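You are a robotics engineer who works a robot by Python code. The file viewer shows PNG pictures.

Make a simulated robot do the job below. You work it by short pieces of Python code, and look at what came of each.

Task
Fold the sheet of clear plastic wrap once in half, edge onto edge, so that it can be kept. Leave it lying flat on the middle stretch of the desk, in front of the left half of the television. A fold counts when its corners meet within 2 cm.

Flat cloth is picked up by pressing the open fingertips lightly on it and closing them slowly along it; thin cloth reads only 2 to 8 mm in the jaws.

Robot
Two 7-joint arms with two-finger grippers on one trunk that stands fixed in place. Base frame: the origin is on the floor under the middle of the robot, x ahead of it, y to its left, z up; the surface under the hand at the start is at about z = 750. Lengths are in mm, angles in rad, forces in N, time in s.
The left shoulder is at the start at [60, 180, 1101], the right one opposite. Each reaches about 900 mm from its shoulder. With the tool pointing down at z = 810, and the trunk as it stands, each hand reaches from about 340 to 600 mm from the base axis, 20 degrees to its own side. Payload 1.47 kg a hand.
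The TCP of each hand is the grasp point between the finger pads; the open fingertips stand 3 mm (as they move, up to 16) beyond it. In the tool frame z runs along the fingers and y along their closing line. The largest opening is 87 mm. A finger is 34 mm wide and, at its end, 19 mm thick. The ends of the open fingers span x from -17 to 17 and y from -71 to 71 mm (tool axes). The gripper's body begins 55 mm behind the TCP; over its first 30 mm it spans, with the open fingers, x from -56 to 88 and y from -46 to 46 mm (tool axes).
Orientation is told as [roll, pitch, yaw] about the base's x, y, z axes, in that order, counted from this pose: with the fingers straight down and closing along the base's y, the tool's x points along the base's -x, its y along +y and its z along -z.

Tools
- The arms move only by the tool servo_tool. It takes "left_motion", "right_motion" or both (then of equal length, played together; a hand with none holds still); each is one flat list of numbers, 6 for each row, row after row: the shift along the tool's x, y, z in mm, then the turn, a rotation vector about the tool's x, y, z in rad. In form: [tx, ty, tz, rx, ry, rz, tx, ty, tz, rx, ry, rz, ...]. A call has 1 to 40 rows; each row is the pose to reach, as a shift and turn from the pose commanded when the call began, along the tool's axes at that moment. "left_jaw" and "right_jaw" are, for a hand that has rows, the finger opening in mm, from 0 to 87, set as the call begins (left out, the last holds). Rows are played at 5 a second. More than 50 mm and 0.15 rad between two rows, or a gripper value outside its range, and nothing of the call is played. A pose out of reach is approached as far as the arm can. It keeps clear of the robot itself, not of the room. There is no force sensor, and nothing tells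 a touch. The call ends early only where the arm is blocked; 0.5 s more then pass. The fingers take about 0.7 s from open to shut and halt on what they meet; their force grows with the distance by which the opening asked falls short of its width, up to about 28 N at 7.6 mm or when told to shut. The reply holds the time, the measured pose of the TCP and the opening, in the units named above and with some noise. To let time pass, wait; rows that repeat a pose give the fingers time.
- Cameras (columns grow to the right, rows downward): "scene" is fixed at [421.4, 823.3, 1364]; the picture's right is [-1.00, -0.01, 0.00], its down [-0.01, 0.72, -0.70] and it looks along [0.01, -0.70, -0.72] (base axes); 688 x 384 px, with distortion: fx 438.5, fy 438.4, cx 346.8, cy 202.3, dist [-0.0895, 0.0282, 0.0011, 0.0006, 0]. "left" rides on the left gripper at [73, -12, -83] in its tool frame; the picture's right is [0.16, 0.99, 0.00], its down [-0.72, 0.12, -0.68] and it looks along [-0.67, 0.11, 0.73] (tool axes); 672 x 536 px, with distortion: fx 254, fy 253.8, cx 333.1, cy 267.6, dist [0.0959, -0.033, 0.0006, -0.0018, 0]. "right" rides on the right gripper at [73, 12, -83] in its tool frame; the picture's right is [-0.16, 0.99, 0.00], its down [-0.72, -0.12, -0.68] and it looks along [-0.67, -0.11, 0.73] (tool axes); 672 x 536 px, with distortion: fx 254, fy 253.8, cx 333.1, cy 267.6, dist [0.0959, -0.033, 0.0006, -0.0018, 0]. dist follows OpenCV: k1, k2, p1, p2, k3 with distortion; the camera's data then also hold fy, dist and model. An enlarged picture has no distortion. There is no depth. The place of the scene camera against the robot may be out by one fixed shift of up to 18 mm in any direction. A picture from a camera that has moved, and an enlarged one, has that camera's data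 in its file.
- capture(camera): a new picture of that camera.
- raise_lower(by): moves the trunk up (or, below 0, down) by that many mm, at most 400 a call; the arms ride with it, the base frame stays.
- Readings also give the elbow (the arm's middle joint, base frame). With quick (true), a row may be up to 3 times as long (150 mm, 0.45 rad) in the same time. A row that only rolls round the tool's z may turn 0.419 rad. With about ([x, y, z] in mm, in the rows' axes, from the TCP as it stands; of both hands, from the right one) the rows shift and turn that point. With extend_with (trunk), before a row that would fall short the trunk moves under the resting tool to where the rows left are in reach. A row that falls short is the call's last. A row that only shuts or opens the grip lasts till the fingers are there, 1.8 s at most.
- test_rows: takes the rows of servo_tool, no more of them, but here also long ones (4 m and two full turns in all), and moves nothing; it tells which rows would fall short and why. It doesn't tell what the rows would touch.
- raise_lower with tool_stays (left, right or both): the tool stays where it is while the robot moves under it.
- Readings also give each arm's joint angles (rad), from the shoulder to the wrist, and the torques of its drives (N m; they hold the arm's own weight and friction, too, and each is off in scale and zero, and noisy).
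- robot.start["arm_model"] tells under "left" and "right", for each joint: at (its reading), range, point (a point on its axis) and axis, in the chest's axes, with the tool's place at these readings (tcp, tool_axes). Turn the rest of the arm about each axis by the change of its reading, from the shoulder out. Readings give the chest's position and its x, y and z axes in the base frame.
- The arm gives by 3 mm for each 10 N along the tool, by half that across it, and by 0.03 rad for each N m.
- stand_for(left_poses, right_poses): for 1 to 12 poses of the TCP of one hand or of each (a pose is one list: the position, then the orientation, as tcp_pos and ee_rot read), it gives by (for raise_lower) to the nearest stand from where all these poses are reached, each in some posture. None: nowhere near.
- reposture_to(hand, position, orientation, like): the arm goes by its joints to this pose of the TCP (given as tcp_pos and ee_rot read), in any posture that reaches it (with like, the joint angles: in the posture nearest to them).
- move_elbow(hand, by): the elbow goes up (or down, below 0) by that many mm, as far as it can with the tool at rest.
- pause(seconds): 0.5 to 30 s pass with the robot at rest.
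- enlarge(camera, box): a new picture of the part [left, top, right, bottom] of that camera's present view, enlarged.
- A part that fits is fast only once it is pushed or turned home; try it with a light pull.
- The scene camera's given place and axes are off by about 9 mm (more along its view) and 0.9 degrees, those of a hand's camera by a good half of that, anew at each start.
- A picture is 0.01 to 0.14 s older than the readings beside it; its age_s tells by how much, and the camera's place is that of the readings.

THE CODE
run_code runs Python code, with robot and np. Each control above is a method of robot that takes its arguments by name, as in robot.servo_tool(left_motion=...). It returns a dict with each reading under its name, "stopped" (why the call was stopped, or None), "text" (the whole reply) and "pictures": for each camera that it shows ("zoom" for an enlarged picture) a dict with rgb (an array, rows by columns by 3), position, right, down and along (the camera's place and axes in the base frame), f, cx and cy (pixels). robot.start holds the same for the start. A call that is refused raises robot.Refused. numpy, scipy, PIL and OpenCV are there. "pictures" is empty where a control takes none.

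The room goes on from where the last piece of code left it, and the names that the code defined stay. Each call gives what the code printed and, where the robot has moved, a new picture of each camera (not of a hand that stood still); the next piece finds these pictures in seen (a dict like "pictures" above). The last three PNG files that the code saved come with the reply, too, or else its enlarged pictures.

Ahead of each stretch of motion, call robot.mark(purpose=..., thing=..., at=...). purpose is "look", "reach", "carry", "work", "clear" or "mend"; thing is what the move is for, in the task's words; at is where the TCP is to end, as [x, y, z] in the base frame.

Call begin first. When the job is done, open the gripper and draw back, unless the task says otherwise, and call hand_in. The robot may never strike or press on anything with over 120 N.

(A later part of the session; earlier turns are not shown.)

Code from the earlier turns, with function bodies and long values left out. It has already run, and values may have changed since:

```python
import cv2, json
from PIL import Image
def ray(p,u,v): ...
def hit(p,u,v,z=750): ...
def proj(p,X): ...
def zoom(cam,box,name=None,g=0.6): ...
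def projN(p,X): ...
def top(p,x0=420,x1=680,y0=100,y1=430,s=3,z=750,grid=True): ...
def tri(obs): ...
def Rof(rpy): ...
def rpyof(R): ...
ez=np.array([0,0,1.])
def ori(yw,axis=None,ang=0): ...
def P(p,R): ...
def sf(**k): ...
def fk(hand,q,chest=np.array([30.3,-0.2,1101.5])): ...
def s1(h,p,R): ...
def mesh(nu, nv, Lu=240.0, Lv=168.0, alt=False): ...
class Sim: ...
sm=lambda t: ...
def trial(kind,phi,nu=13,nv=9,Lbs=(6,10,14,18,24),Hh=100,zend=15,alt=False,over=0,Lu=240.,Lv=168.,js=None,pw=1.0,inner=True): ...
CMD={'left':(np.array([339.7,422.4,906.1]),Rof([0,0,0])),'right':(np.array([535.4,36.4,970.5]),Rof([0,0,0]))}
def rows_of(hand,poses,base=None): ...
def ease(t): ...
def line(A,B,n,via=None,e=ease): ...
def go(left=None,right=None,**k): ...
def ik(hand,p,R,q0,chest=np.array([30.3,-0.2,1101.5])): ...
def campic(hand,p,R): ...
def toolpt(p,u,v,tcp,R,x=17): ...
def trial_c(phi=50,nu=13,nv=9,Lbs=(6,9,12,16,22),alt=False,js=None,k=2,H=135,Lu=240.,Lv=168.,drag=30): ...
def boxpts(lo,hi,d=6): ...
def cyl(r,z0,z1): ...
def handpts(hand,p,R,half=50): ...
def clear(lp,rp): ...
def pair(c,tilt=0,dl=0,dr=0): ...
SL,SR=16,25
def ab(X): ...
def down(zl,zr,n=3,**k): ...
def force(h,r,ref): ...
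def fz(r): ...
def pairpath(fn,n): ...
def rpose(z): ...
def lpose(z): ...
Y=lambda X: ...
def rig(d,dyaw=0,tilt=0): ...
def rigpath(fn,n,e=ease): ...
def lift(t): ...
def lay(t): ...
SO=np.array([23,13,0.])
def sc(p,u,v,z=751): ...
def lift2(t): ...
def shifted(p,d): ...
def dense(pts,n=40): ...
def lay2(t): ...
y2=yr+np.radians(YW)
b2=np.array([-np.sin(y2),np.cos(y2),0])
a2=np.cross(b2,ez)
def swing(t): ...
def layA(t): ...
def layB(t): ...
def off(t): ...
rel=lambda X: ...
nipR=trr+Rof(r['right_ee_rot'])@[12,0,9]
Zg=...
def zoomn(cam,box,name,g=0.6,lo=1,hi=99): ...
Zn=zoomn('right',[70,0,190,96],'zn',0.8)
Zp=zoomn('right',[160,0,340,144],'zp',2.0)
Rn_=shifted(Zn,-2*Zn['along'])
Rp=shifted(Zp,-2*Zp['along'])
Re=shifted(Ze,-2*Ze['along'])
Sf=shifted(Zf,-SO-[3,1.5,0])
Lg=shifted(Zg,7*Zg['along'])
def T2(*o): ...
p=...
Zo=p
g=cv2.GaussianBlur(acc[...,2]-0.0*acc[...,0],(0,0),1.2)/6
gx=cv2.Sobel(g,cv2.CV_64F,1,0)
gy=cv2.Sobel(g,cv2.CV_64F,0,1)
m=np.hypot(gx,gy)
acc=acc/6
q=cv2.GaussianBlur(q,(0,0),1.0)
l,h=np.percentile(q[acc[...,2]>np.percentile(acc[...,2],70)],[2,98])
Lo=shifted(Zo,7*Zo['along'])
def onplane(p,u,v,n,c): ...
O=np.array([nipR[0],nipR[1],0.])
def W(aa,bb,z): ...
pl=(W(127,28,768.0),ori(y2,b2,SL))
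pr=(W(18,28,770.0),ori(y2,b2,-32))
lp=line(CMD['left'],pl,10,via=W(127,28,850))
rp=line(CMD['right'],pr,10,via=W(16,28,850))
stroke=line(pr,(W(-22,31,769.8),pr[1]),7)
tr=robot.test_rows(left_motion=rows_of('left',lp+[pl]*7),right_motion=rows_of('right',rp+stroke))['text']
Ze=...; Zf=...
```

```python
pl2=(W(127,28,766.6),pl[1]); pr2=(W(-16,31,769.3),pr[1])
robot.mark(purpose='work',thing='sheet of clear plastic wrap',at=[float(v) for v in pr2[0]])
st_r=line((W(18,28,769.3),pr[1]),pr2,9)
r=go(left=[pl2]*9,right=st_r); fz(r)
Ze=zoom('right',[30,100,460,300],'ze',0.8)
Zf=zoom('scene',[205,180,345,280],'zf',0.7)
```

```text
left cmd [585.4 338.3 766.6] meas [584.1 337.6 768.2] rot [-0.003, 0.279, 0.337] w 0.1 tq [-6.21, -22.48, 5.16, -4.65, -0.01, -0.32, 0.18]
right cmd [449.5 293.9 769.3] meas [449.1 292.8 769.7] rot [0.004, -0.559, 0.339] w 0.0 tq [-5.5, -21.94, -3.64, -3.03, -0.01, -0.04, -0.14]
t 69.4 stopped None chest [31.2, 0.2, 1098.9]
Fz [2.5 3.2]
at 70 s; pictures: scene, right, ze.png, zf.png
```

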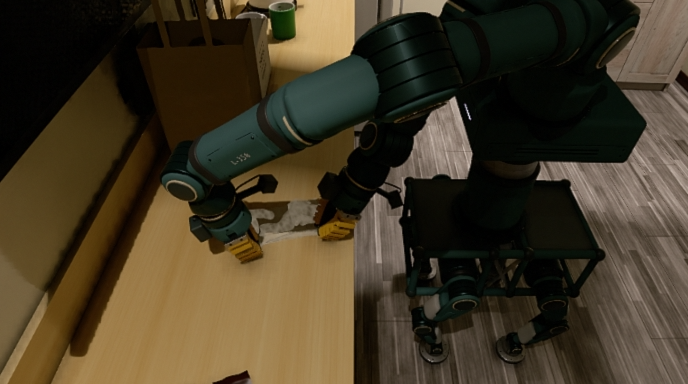

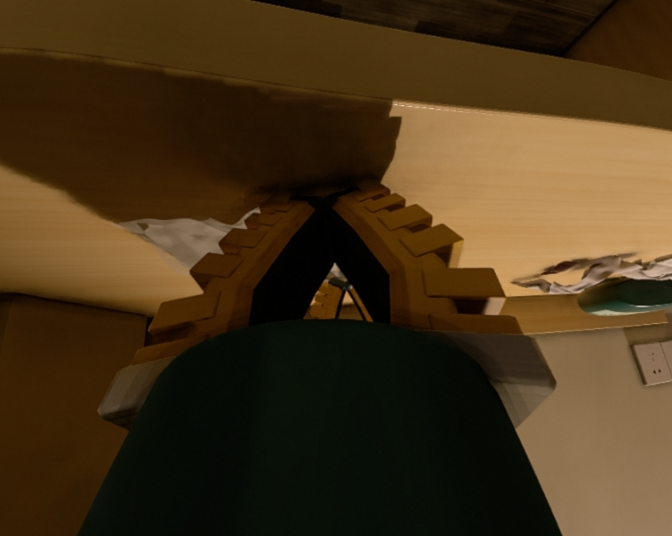

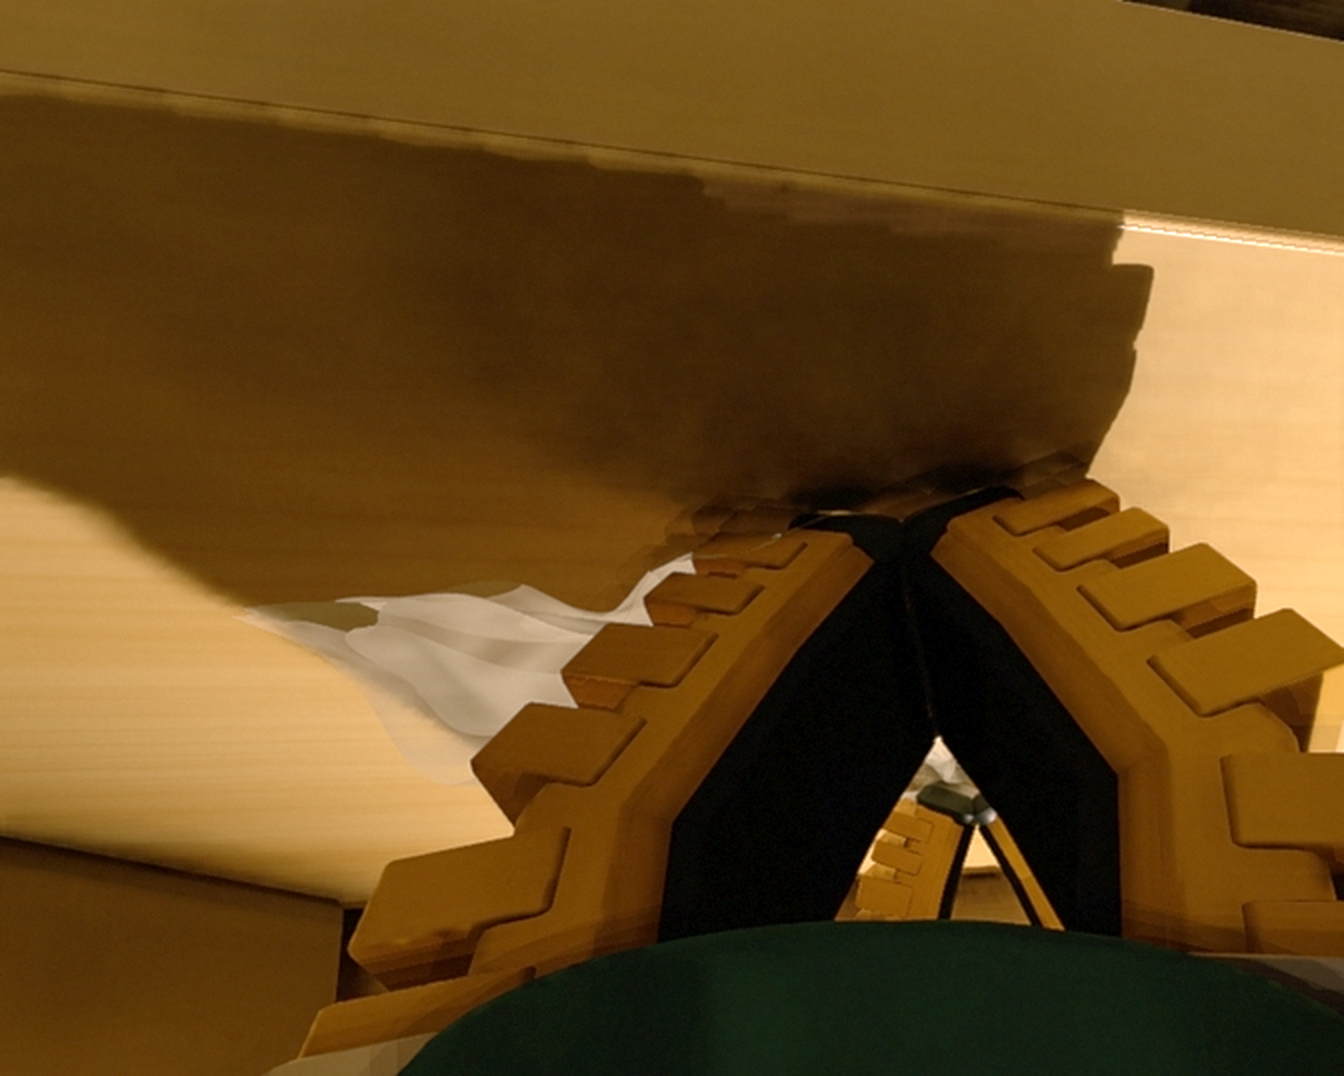

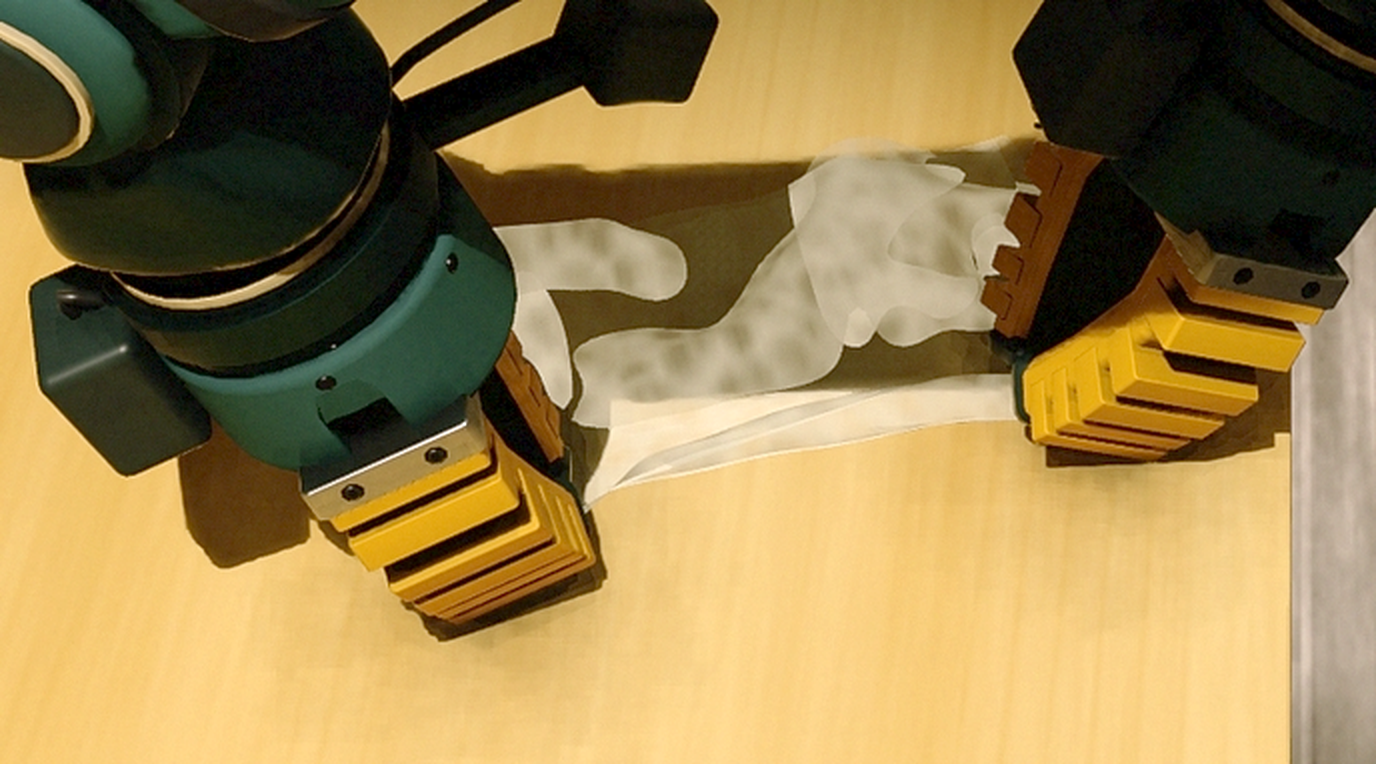

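```python
ur=(W(-20,20,900),ori(y2,b2,-18)); ul=(W(140,50,905),ori(y2,b2,10))
rp=line(pr2,ur,12,via=W(-12,31,830)); rp=rp+[ur]*2
lp=[pl2]*3+line(pl2,ul,11,via=W(127,28,830))
tr=robot.test_rows(left_motion=rows_of('left',lp),right_motion=rows_of('right',rp))['text']; print(tr,clear(lp,rp).min(0))
if 'every row' in tr:
    robot.mark(purpose='clear',thing='sheet of clear plastic wrap',at=[float(v) for v in ul[0]])
    r=go(left=lp,right=rp)
    Zf=zoom('scene',[205,180,345,280],'zf',0.7)
    Zg=zoom('left',[130,0,430,240],'zg',0.8)
    Ze=zoom('right',[130,0,430,240],'ze',0.8)
```

```text
every row is in reach [ 37.  198.7 188.9 748.5 750.5]
left cmd [590.4 363.4 905. ] meas [589.5 362.8 903.4] rot [-0.001, 0.177, 0.337] w 0.1 tq [-6.17, -23.63, 6.05, -4.54, 0.21, 0.18, 0.14]
right cmd [449.3 282.2 900. ] meas [449.6 282.6 900.2] rot [0.0, -0.317, 0.341] w 0.0 tq [-6.63, -22.4, 0.97, -5.89, -0.33, -0.17, -0.21]
t 73.3 stopped None chest [29.9, 0.3, 1101.6]
at 73 s; pictures: scene, right, left, zf.png, zg.png, ze.png
```

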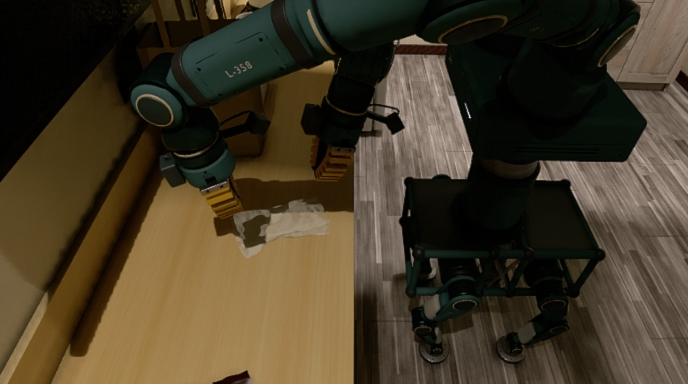

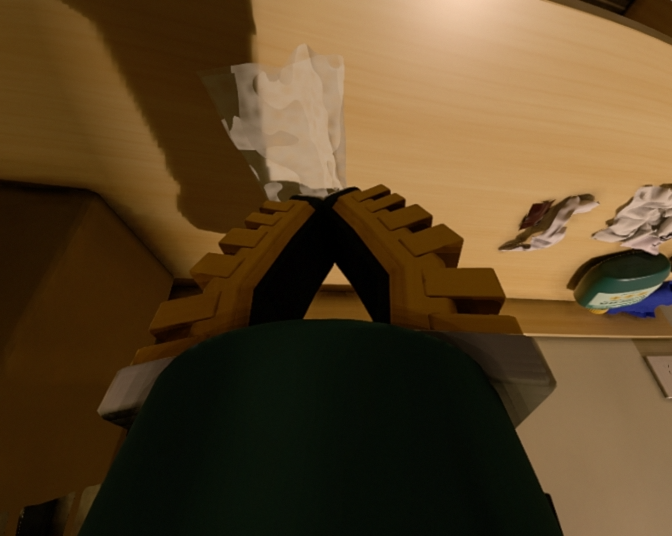

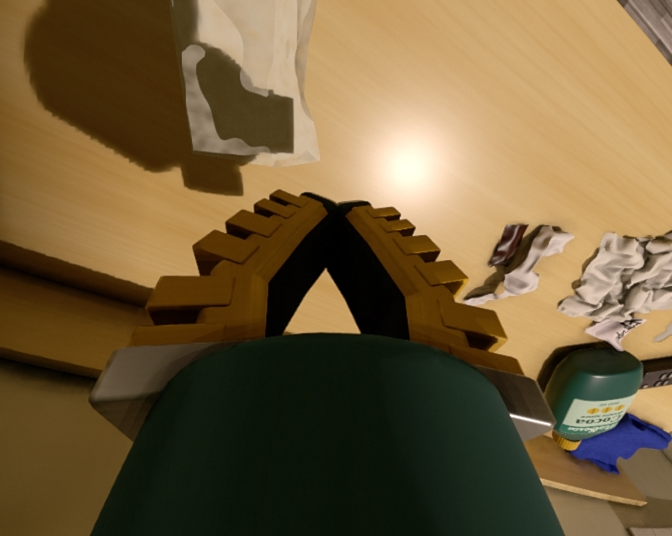

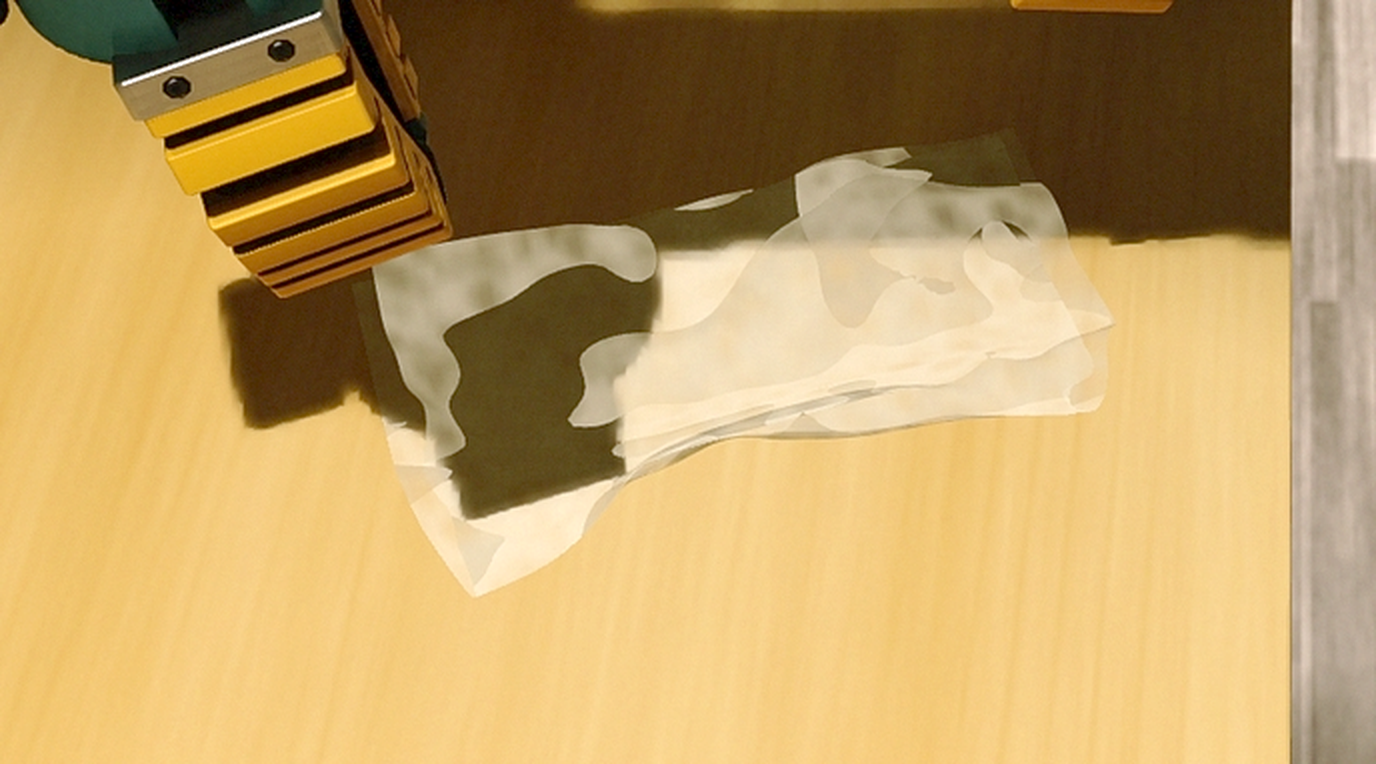

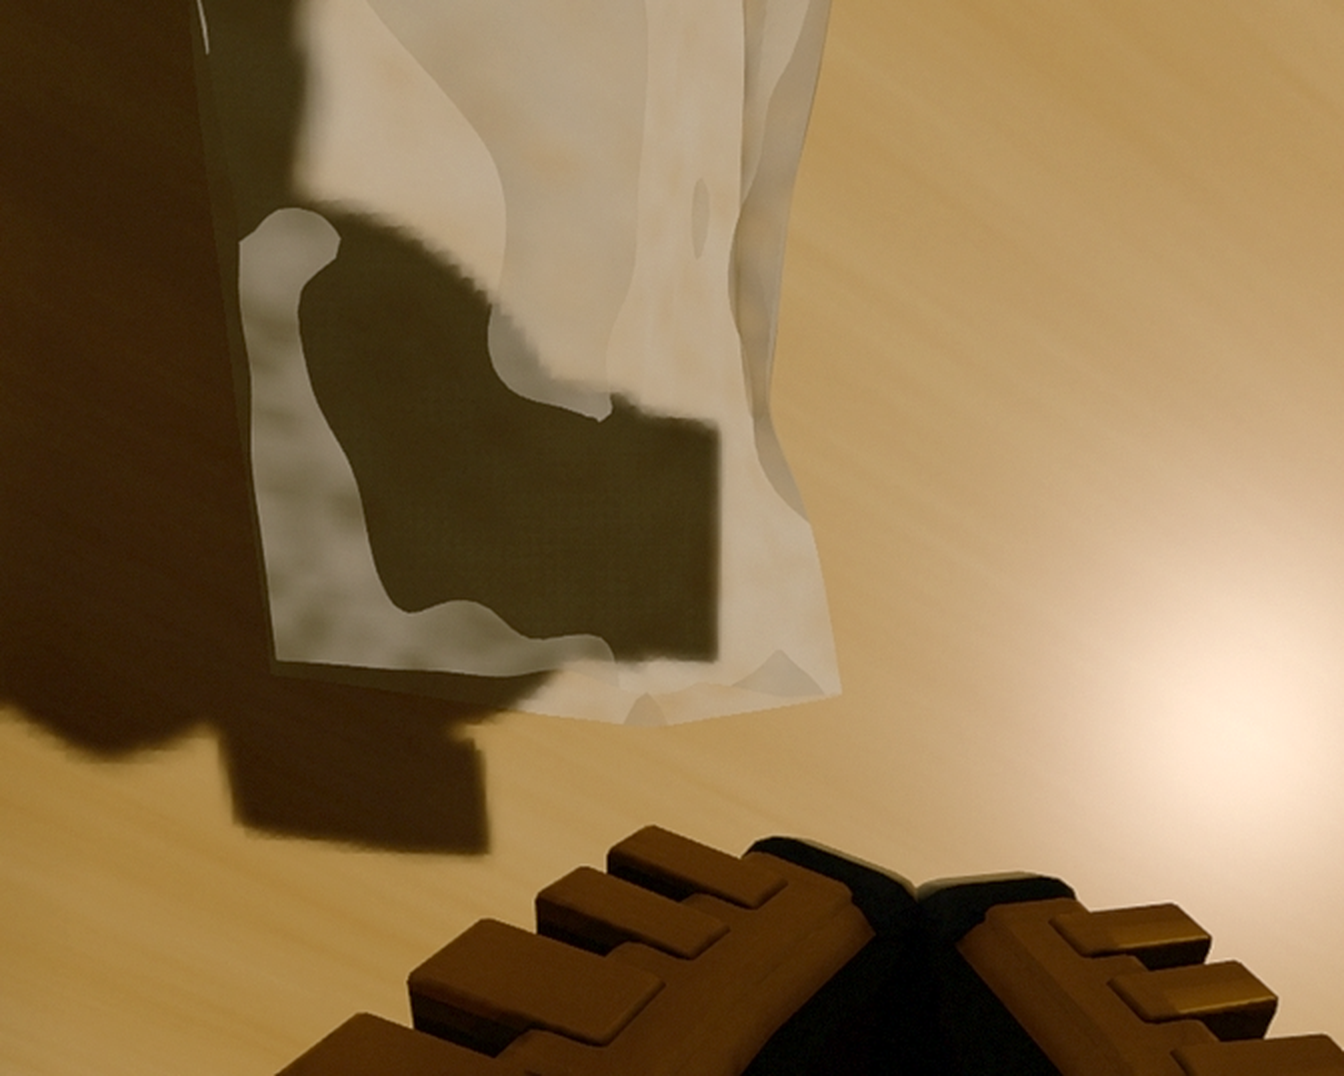

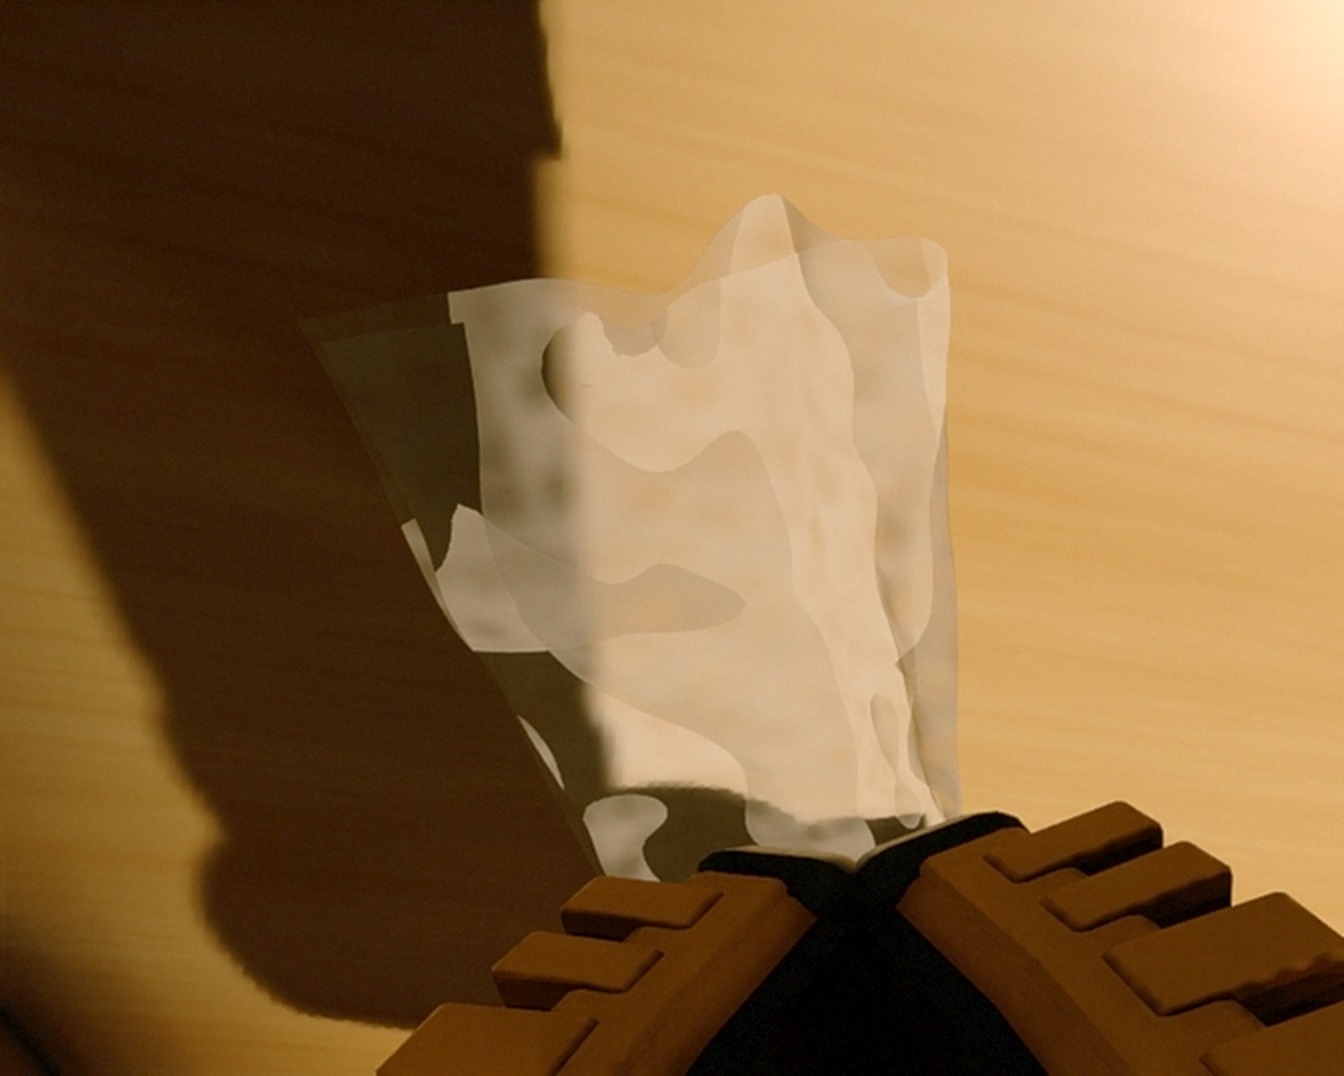

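```python
Re=shifted(Ze,-2*Ze['along']); Sf=shifted(Zf,-SO-[3,1.5,0]); Lg=shifted(Zg,7*Zg['along'])
print('near corners',T2((Re,298,318),(Sf,1013,128)),T2((Re,321,342),(Sf,998,143)))
print('far corners',rel(hit(Lg,135,337,751)),rel(hit(Lg,138,330,754)), T2((Lg,276,660),(Sf,372,257)))
print('fold far',T2((Lg,842,693),(Sf,475,598)),'fold near',T2((Re,945,250),(Sf,1100,405)),'bump',T2((Re,775,194),(Sf,1114,324)))
print('L fold',[rel(hit(Lg,u/2,v/2,760)) for u,v in [(830,0),(795,170),(775,330),(770,410),(810,520)]])
print('R fold',[rel(hit(Re,u/2,v/2,760)) for u,v in [(948,300),(947,450),(957,600),(958,800)]])
cR=dense([(948,280),(946,430),(952,550),(959,650),(958,810)],30); cL=dense([(830,0),(812,90),(795,170),(783,260),(775,330),(770,410),(790,470),(810,520),(842,693)],15)
for uv in [(1000,416),(900,430),(830,439),(760,436),(715,440),(670,465),(625,487),(583,538)]:
    o=[]
    for cam,cv in ((Re,cR),(Lg,cL)):
        best=min(((tri([(Sf,uv[0]/2,uv[1]/2),(cam,c[0]/2,c[1]/2)]),c) for c in cv),key=lambda t:t[0][1][0]); o+=[rel(best[0][0]),round(best[0][1][0],1)]
    print(uv,*o)
Zq=zoom('scene',[228,192,336,260],'zq',1.6)
Zr=zoom('right',[270,35,380,200],'zr',1.6)
```

```text
near corners (array([-36.9, -66.4, 747.1]), array([0.8, 0.8])) (array([-32.2, -66. , 743.8]), array([0.4, 0.4]))
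far corners [143.5 -65.  751. ] [140.1 -62.3 754. ] (array([132.6, -53.4, 770.9]), array([3.9, 3.9]))
fold far (array([126.7,  42.9, 751.3]), array([3.9, 3.9])) fold near (array([-30.4,  33.8, 750. ]), array([0.6, 0.6])) bump (array([-41.3,  10.3, 750.4]), array([0.7, 0.7]))
L fold [array([ 37.2,  28.5, 760. ]), array([ 56.5,  25.6, 760. ]), array([ 76.5,  24.5, 760. ]), array([ 87.3,  24.7, 760. ]), array([102.1,  33.1, 760. ])]
R fold [array([-28.9,  33.7, 760. ]), array([ -7.6,  31.1, 760. ]), array([ 19.1,  30. , 760. ]), array([ 66.2,  25.4, 760. ])]
(1000, 416) [ -5.6  31.3 752.9] 0.0 [ 12.8  26.5 741.8] 20.1
(900, 430) [ 18.6  29.9 755.2] 0.0 [ 26.2  27.1 749.1] 8.5
(830, 439) [ 35.2  28.9 757.2] 0.0 [ 35.7  28.2 756.1] 0.6
(760, 436) [ 51.1  26.8 761.9] 0.1 [ 51.2  26.5 761.6] 0.1
(715, 440) [ 61.5  25.6 763.1] 0.0 [ 61.5  25.5 763. ] 0.1
(670, 465) [ 72.6  24.7 756.7] 0.4 [ 72.9  24.4 756.9] 0.1
(625, 487) [ 82.6  23.2 748.4] 2.4 [ 84.   24.2 752.8] 0.0
(583, 538) [ 95.   23.2 734.7] 1.8 [ 96.   28.1 743. ] 0.1
at 73 s; pictures: zq.png, zr.png
```

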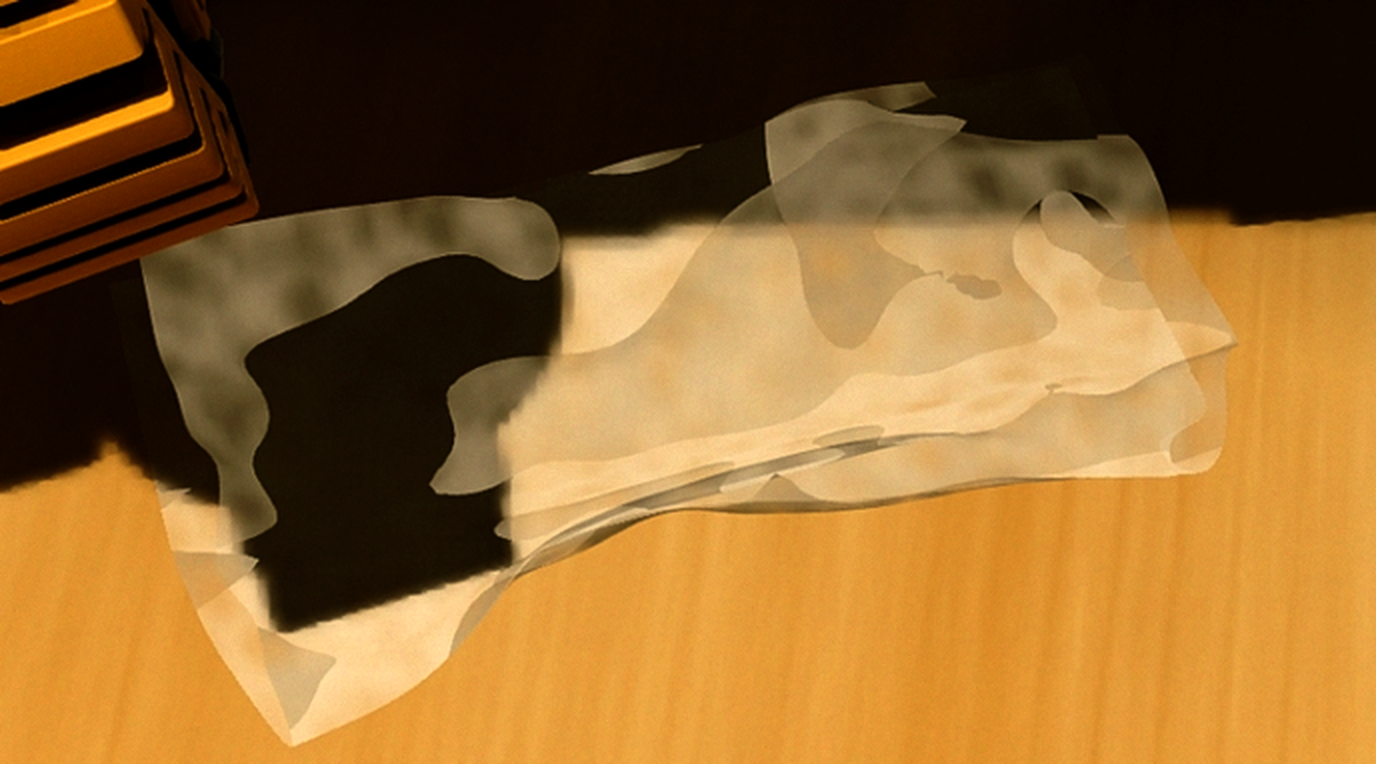

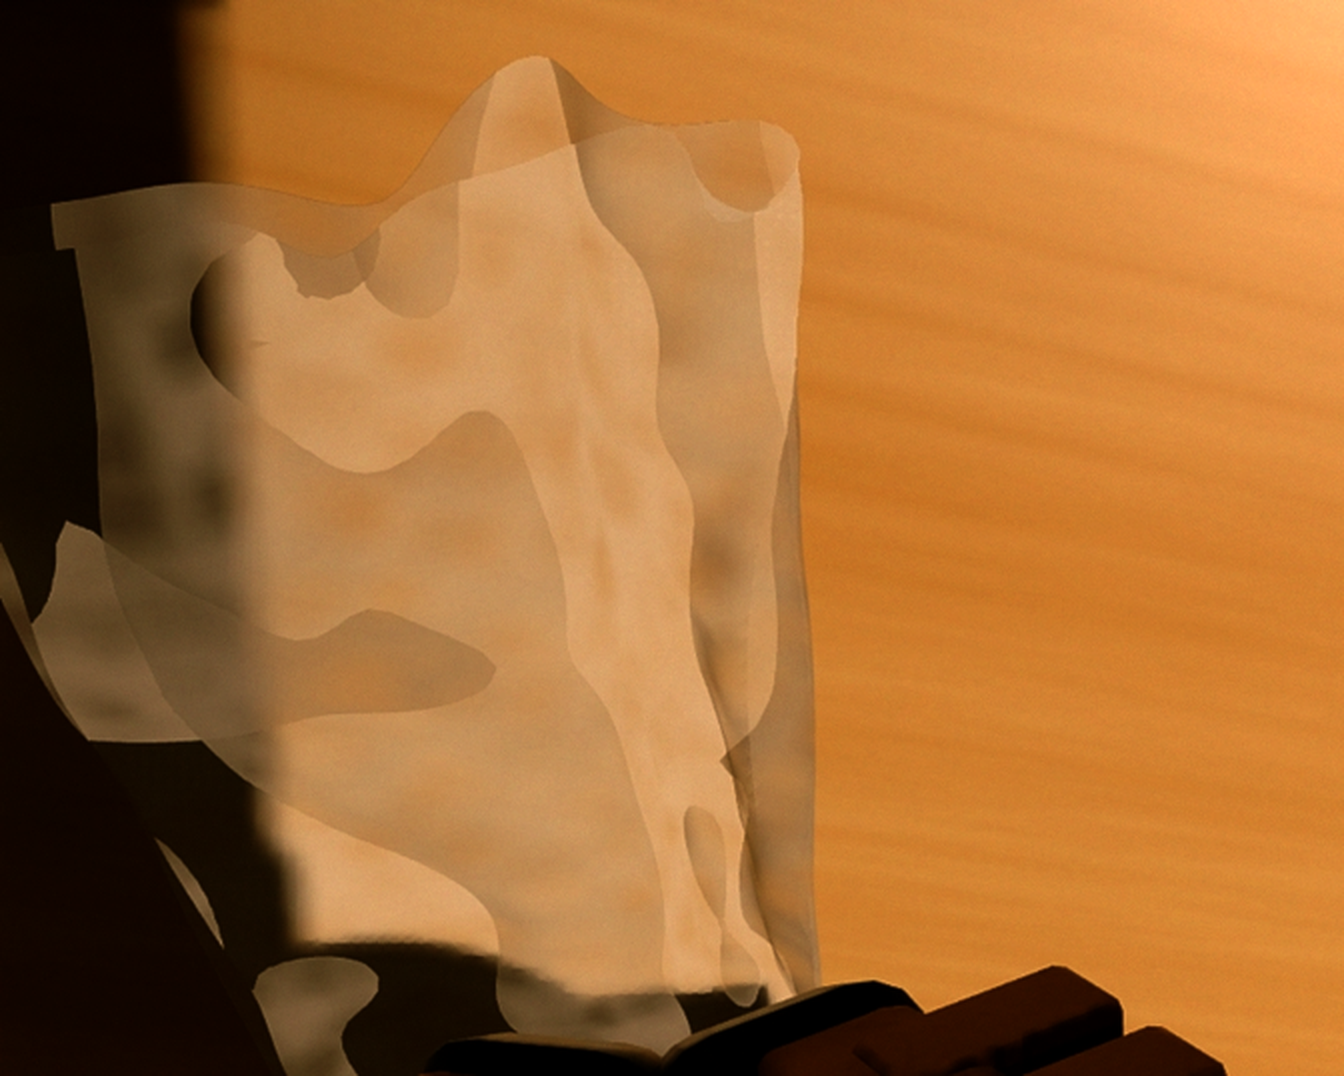

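```python
def lp_(bb,z,tilt): return (W(60,bb,z),ori(y2,a2,tilt))
land=lp_(-15,767.0,4)
rest_r=(np.array([372,225,885.]),ori(y2,b2,-22))
lp=line(CMD['left'],land,12,via=W(75,-17,880)); rp=line(CMD['right'],rest_r,12,e=lambda t:ease(min(1,t/0.6)))
cl=clear(lp,rp); print(cl[:,0])
tr=robot.test_rows(left_motion=rows_of('left',lp),right_motion=rows_of('right',rp))['text']; print(tr)
print('tool y in base',land[1][:,1])
if 'every row' in tr and cl[:,0].min()>20:
    robot.mark(purpose='mend',thing='sheet of clear plastic wrap',at=[float(v) for v in land[0]])
    r=go(left=lp,right=rp); REF2=r
    Ze=zoom('right',[230,60,450,236],'ze',0.8)
    Zg=zoom('left',[150,0,560,330],'zg',0.8)
```

```text
[45.1 49.9 56.3 63.2 69.3 71.9 67.9 60.3 58.4 54.3 51.8 50.9]
every row is in reach
tool y in base [-0.3  0.9  0.1]
left cmd [536.4 275.6 767. ] meas [534.9 275.7 767.1] rot [0.066, 0.002, 0.336] w 0.1 tq [-5.66, -21.86, 5.62, -2.86, -0.04, 0.0, 0.14]
right cmd [372. 225. 885.] meas [371.6 223.6 885.4] rot [0.0, -0.387, 0.334] w 0.0 tq [-4.86, -19.08, -1.59, -4.51, -0.23, -0.1, -0.23]
t 76.1 stopped None chest [29.9, 0.2, 1101.4]
at 76 s; pictures: scene, right, left, ze.png, zg.png
```

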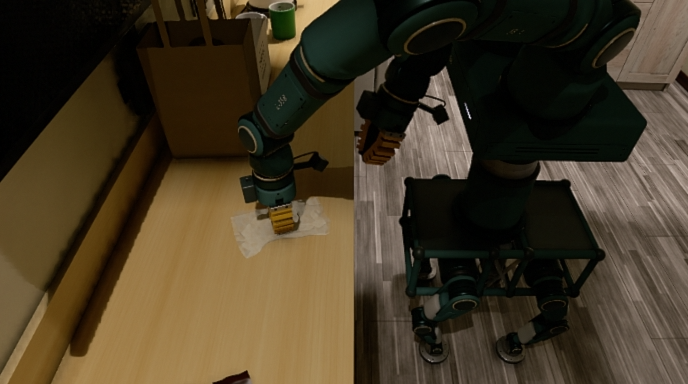

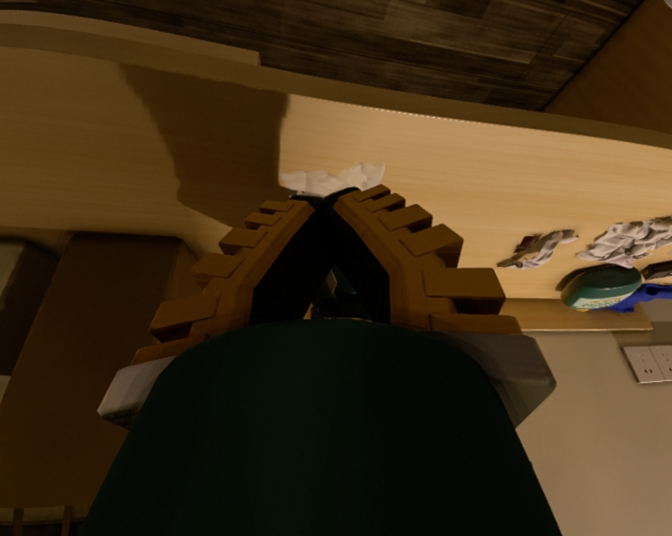

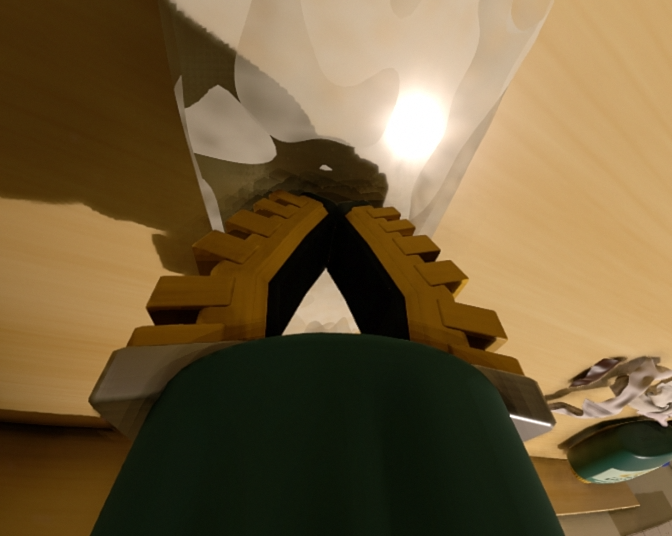

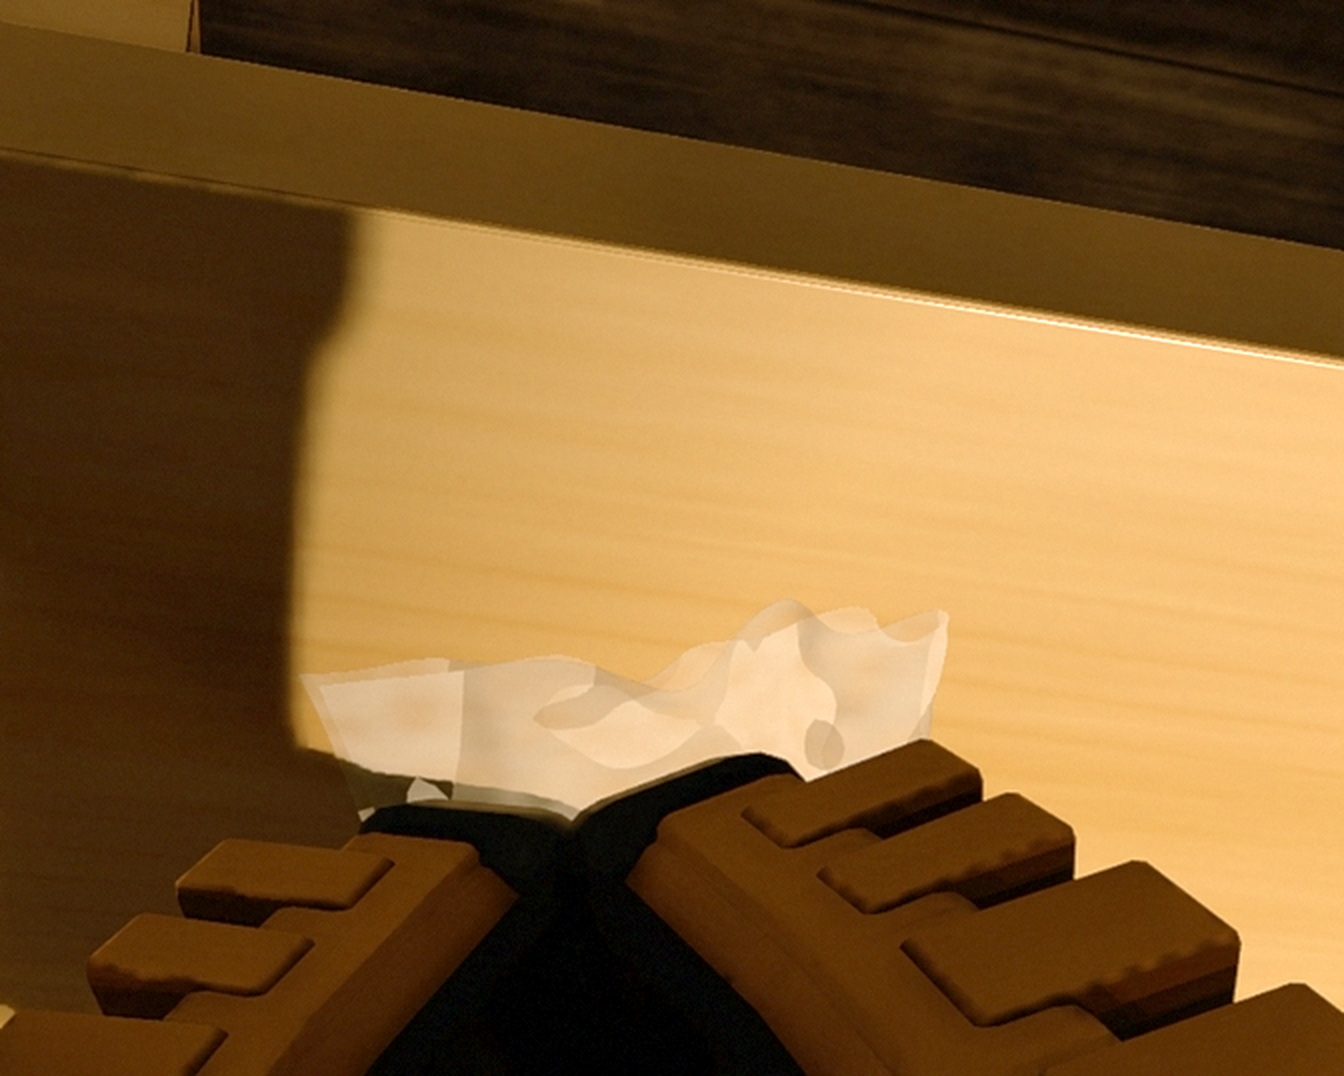

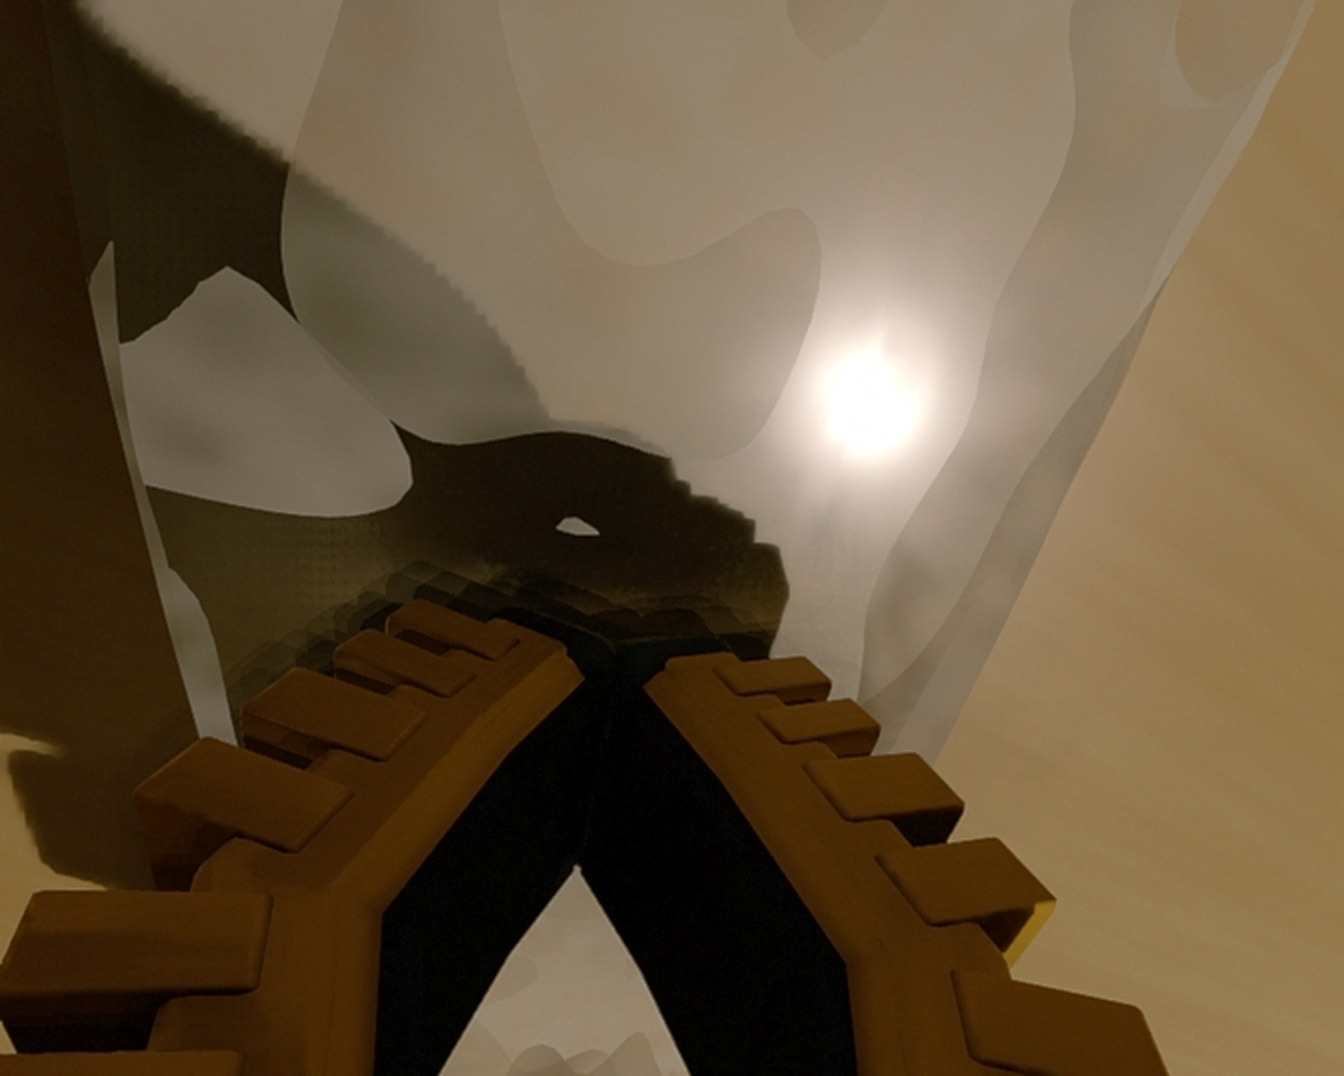

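```python
Lg2=shifted(Zg,7*Zg['along'])
for uv,bb in [((1310,0),32),((1165,285),31),((1040,550),29),((935,765),26)]:
    print(uv,onplane(Lg2,uv[0],uv[1],b2,bb),rel(hit(Lg2,uv[0]/2,uv[1]/2,753)))
print('open edge',[rel(hit(Lg2,u/2,v/2,752)) for u,v in [(48,0),(90,290),(195,735)]])
print('lip base',[rel(hit(Lg2,u/2,v/2,753)) for u,v in [(1075,100),(985,350),(880,580),(860,700)]])
def fz2(r): 
    o=1000*force('left',r,REF2)[0]; print('Fz',round(o,1)); return o
r=go(left=[lp_(-15,765.0,4)]); fz2(r)
```

```text
(1310, 0) [-22.4  32.  747.9] [-21.7  28.6 753. ]
(1165, 285) [ -2.6  31.  749.2] [ -2.9  28.5 753. ]
(1040, 550) [ 21.9  29.  753.8] [ 22.2  29.5 753. ]
(935, 765) [ 47.7  26.  759.2] [ 52.   30.2 753. ]
open edge [array([ -6.7, -65.5, 752. ]), array([ 11.7, -66.7, 752. ]), array([ 58.4, -65.1, 752. ])]
lip base [array([-13.4,  13.3, 753. ]), array([  4.5,  14.1, 753. ]), array([ 27.8,  12.7, 753. ]), array([ 43.3,  16.2, 753. ])]
left cmd [536.4 275.6 765. ] meas [535.4 275.3 765.1] rot [0.066, 0.002, 0.336] w 0.1 tq [-5.48, -21.04, 4.39, -2.92, -0.18, -0.21, 0.09]
t 76.7 stopped None chest [29.8, 0.3, 1101.5]
Fz 2.4
at 77 s; pictures: scene
```

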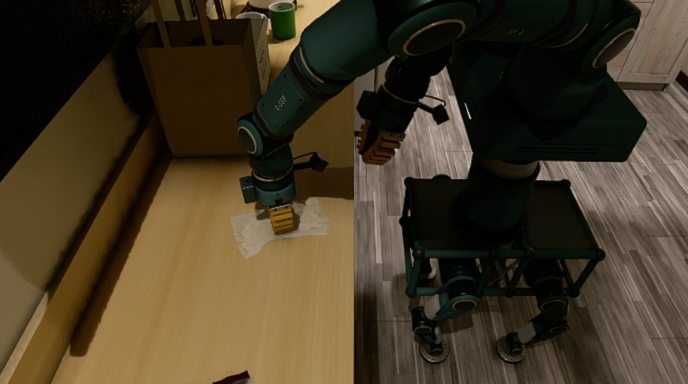

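```python
robot.mark(purpose='mend',thing='sheet of clear plastic wrap',at=[float(v) for v in lp_(6,765.3,0.3)[0]])
for w,bb,z,t in [(13,-7.8,765.5,2.8),(26,-1.0,766.0,2.1),(39,5.8,766.0,1.6)]:
    r=go(left=line(CMD['left'],lp_(bb,z,t),2),left_jaw=w); fz2(r)
Zg=zoom('left',[120,0,580,330],'zg',0.8)
Zf=zoom('scene',[215,185,345,275],'zf',0.8)
```

```text
left cmd [534.  282.4 765.5] meas [533.7 282.1 766.5] rot [0.048, -0.004, 0.333] w 14.6 tq [-4.47, -19.97, 4.52, -2.28, 0.05, 0.11, 0.15]
t 77.9 stopped None chest [29.7, 0.2, 1101.4]
Fz 4.8
left cmd [531.8 288.8 766. ] meas [531.3 286.6 766.4] rot [0.032, -0.001, 0.33] w 27.8 tq [-4.31, -20.01, 4.24, -2.46, -0.03, -0.03, 0.09]
t 78.7 stopped None chest [29.7, -0.0, 1101.4]
Fz 5.0
left cmd [529.5 295.2 766. ] meas [528.6 295.6 767.7] rot [0.029, -0.003, 0.334] w 40.2 tq [-4.99, -19.55, 5.09, -2.51, 0.0, -0.14, 0.13]
t 79.6 stopped None chest [29.6, 0.1, 1101.4]
Fz 4.7
at 80 s; pictures: scene, left, zg.png, zf.png
```

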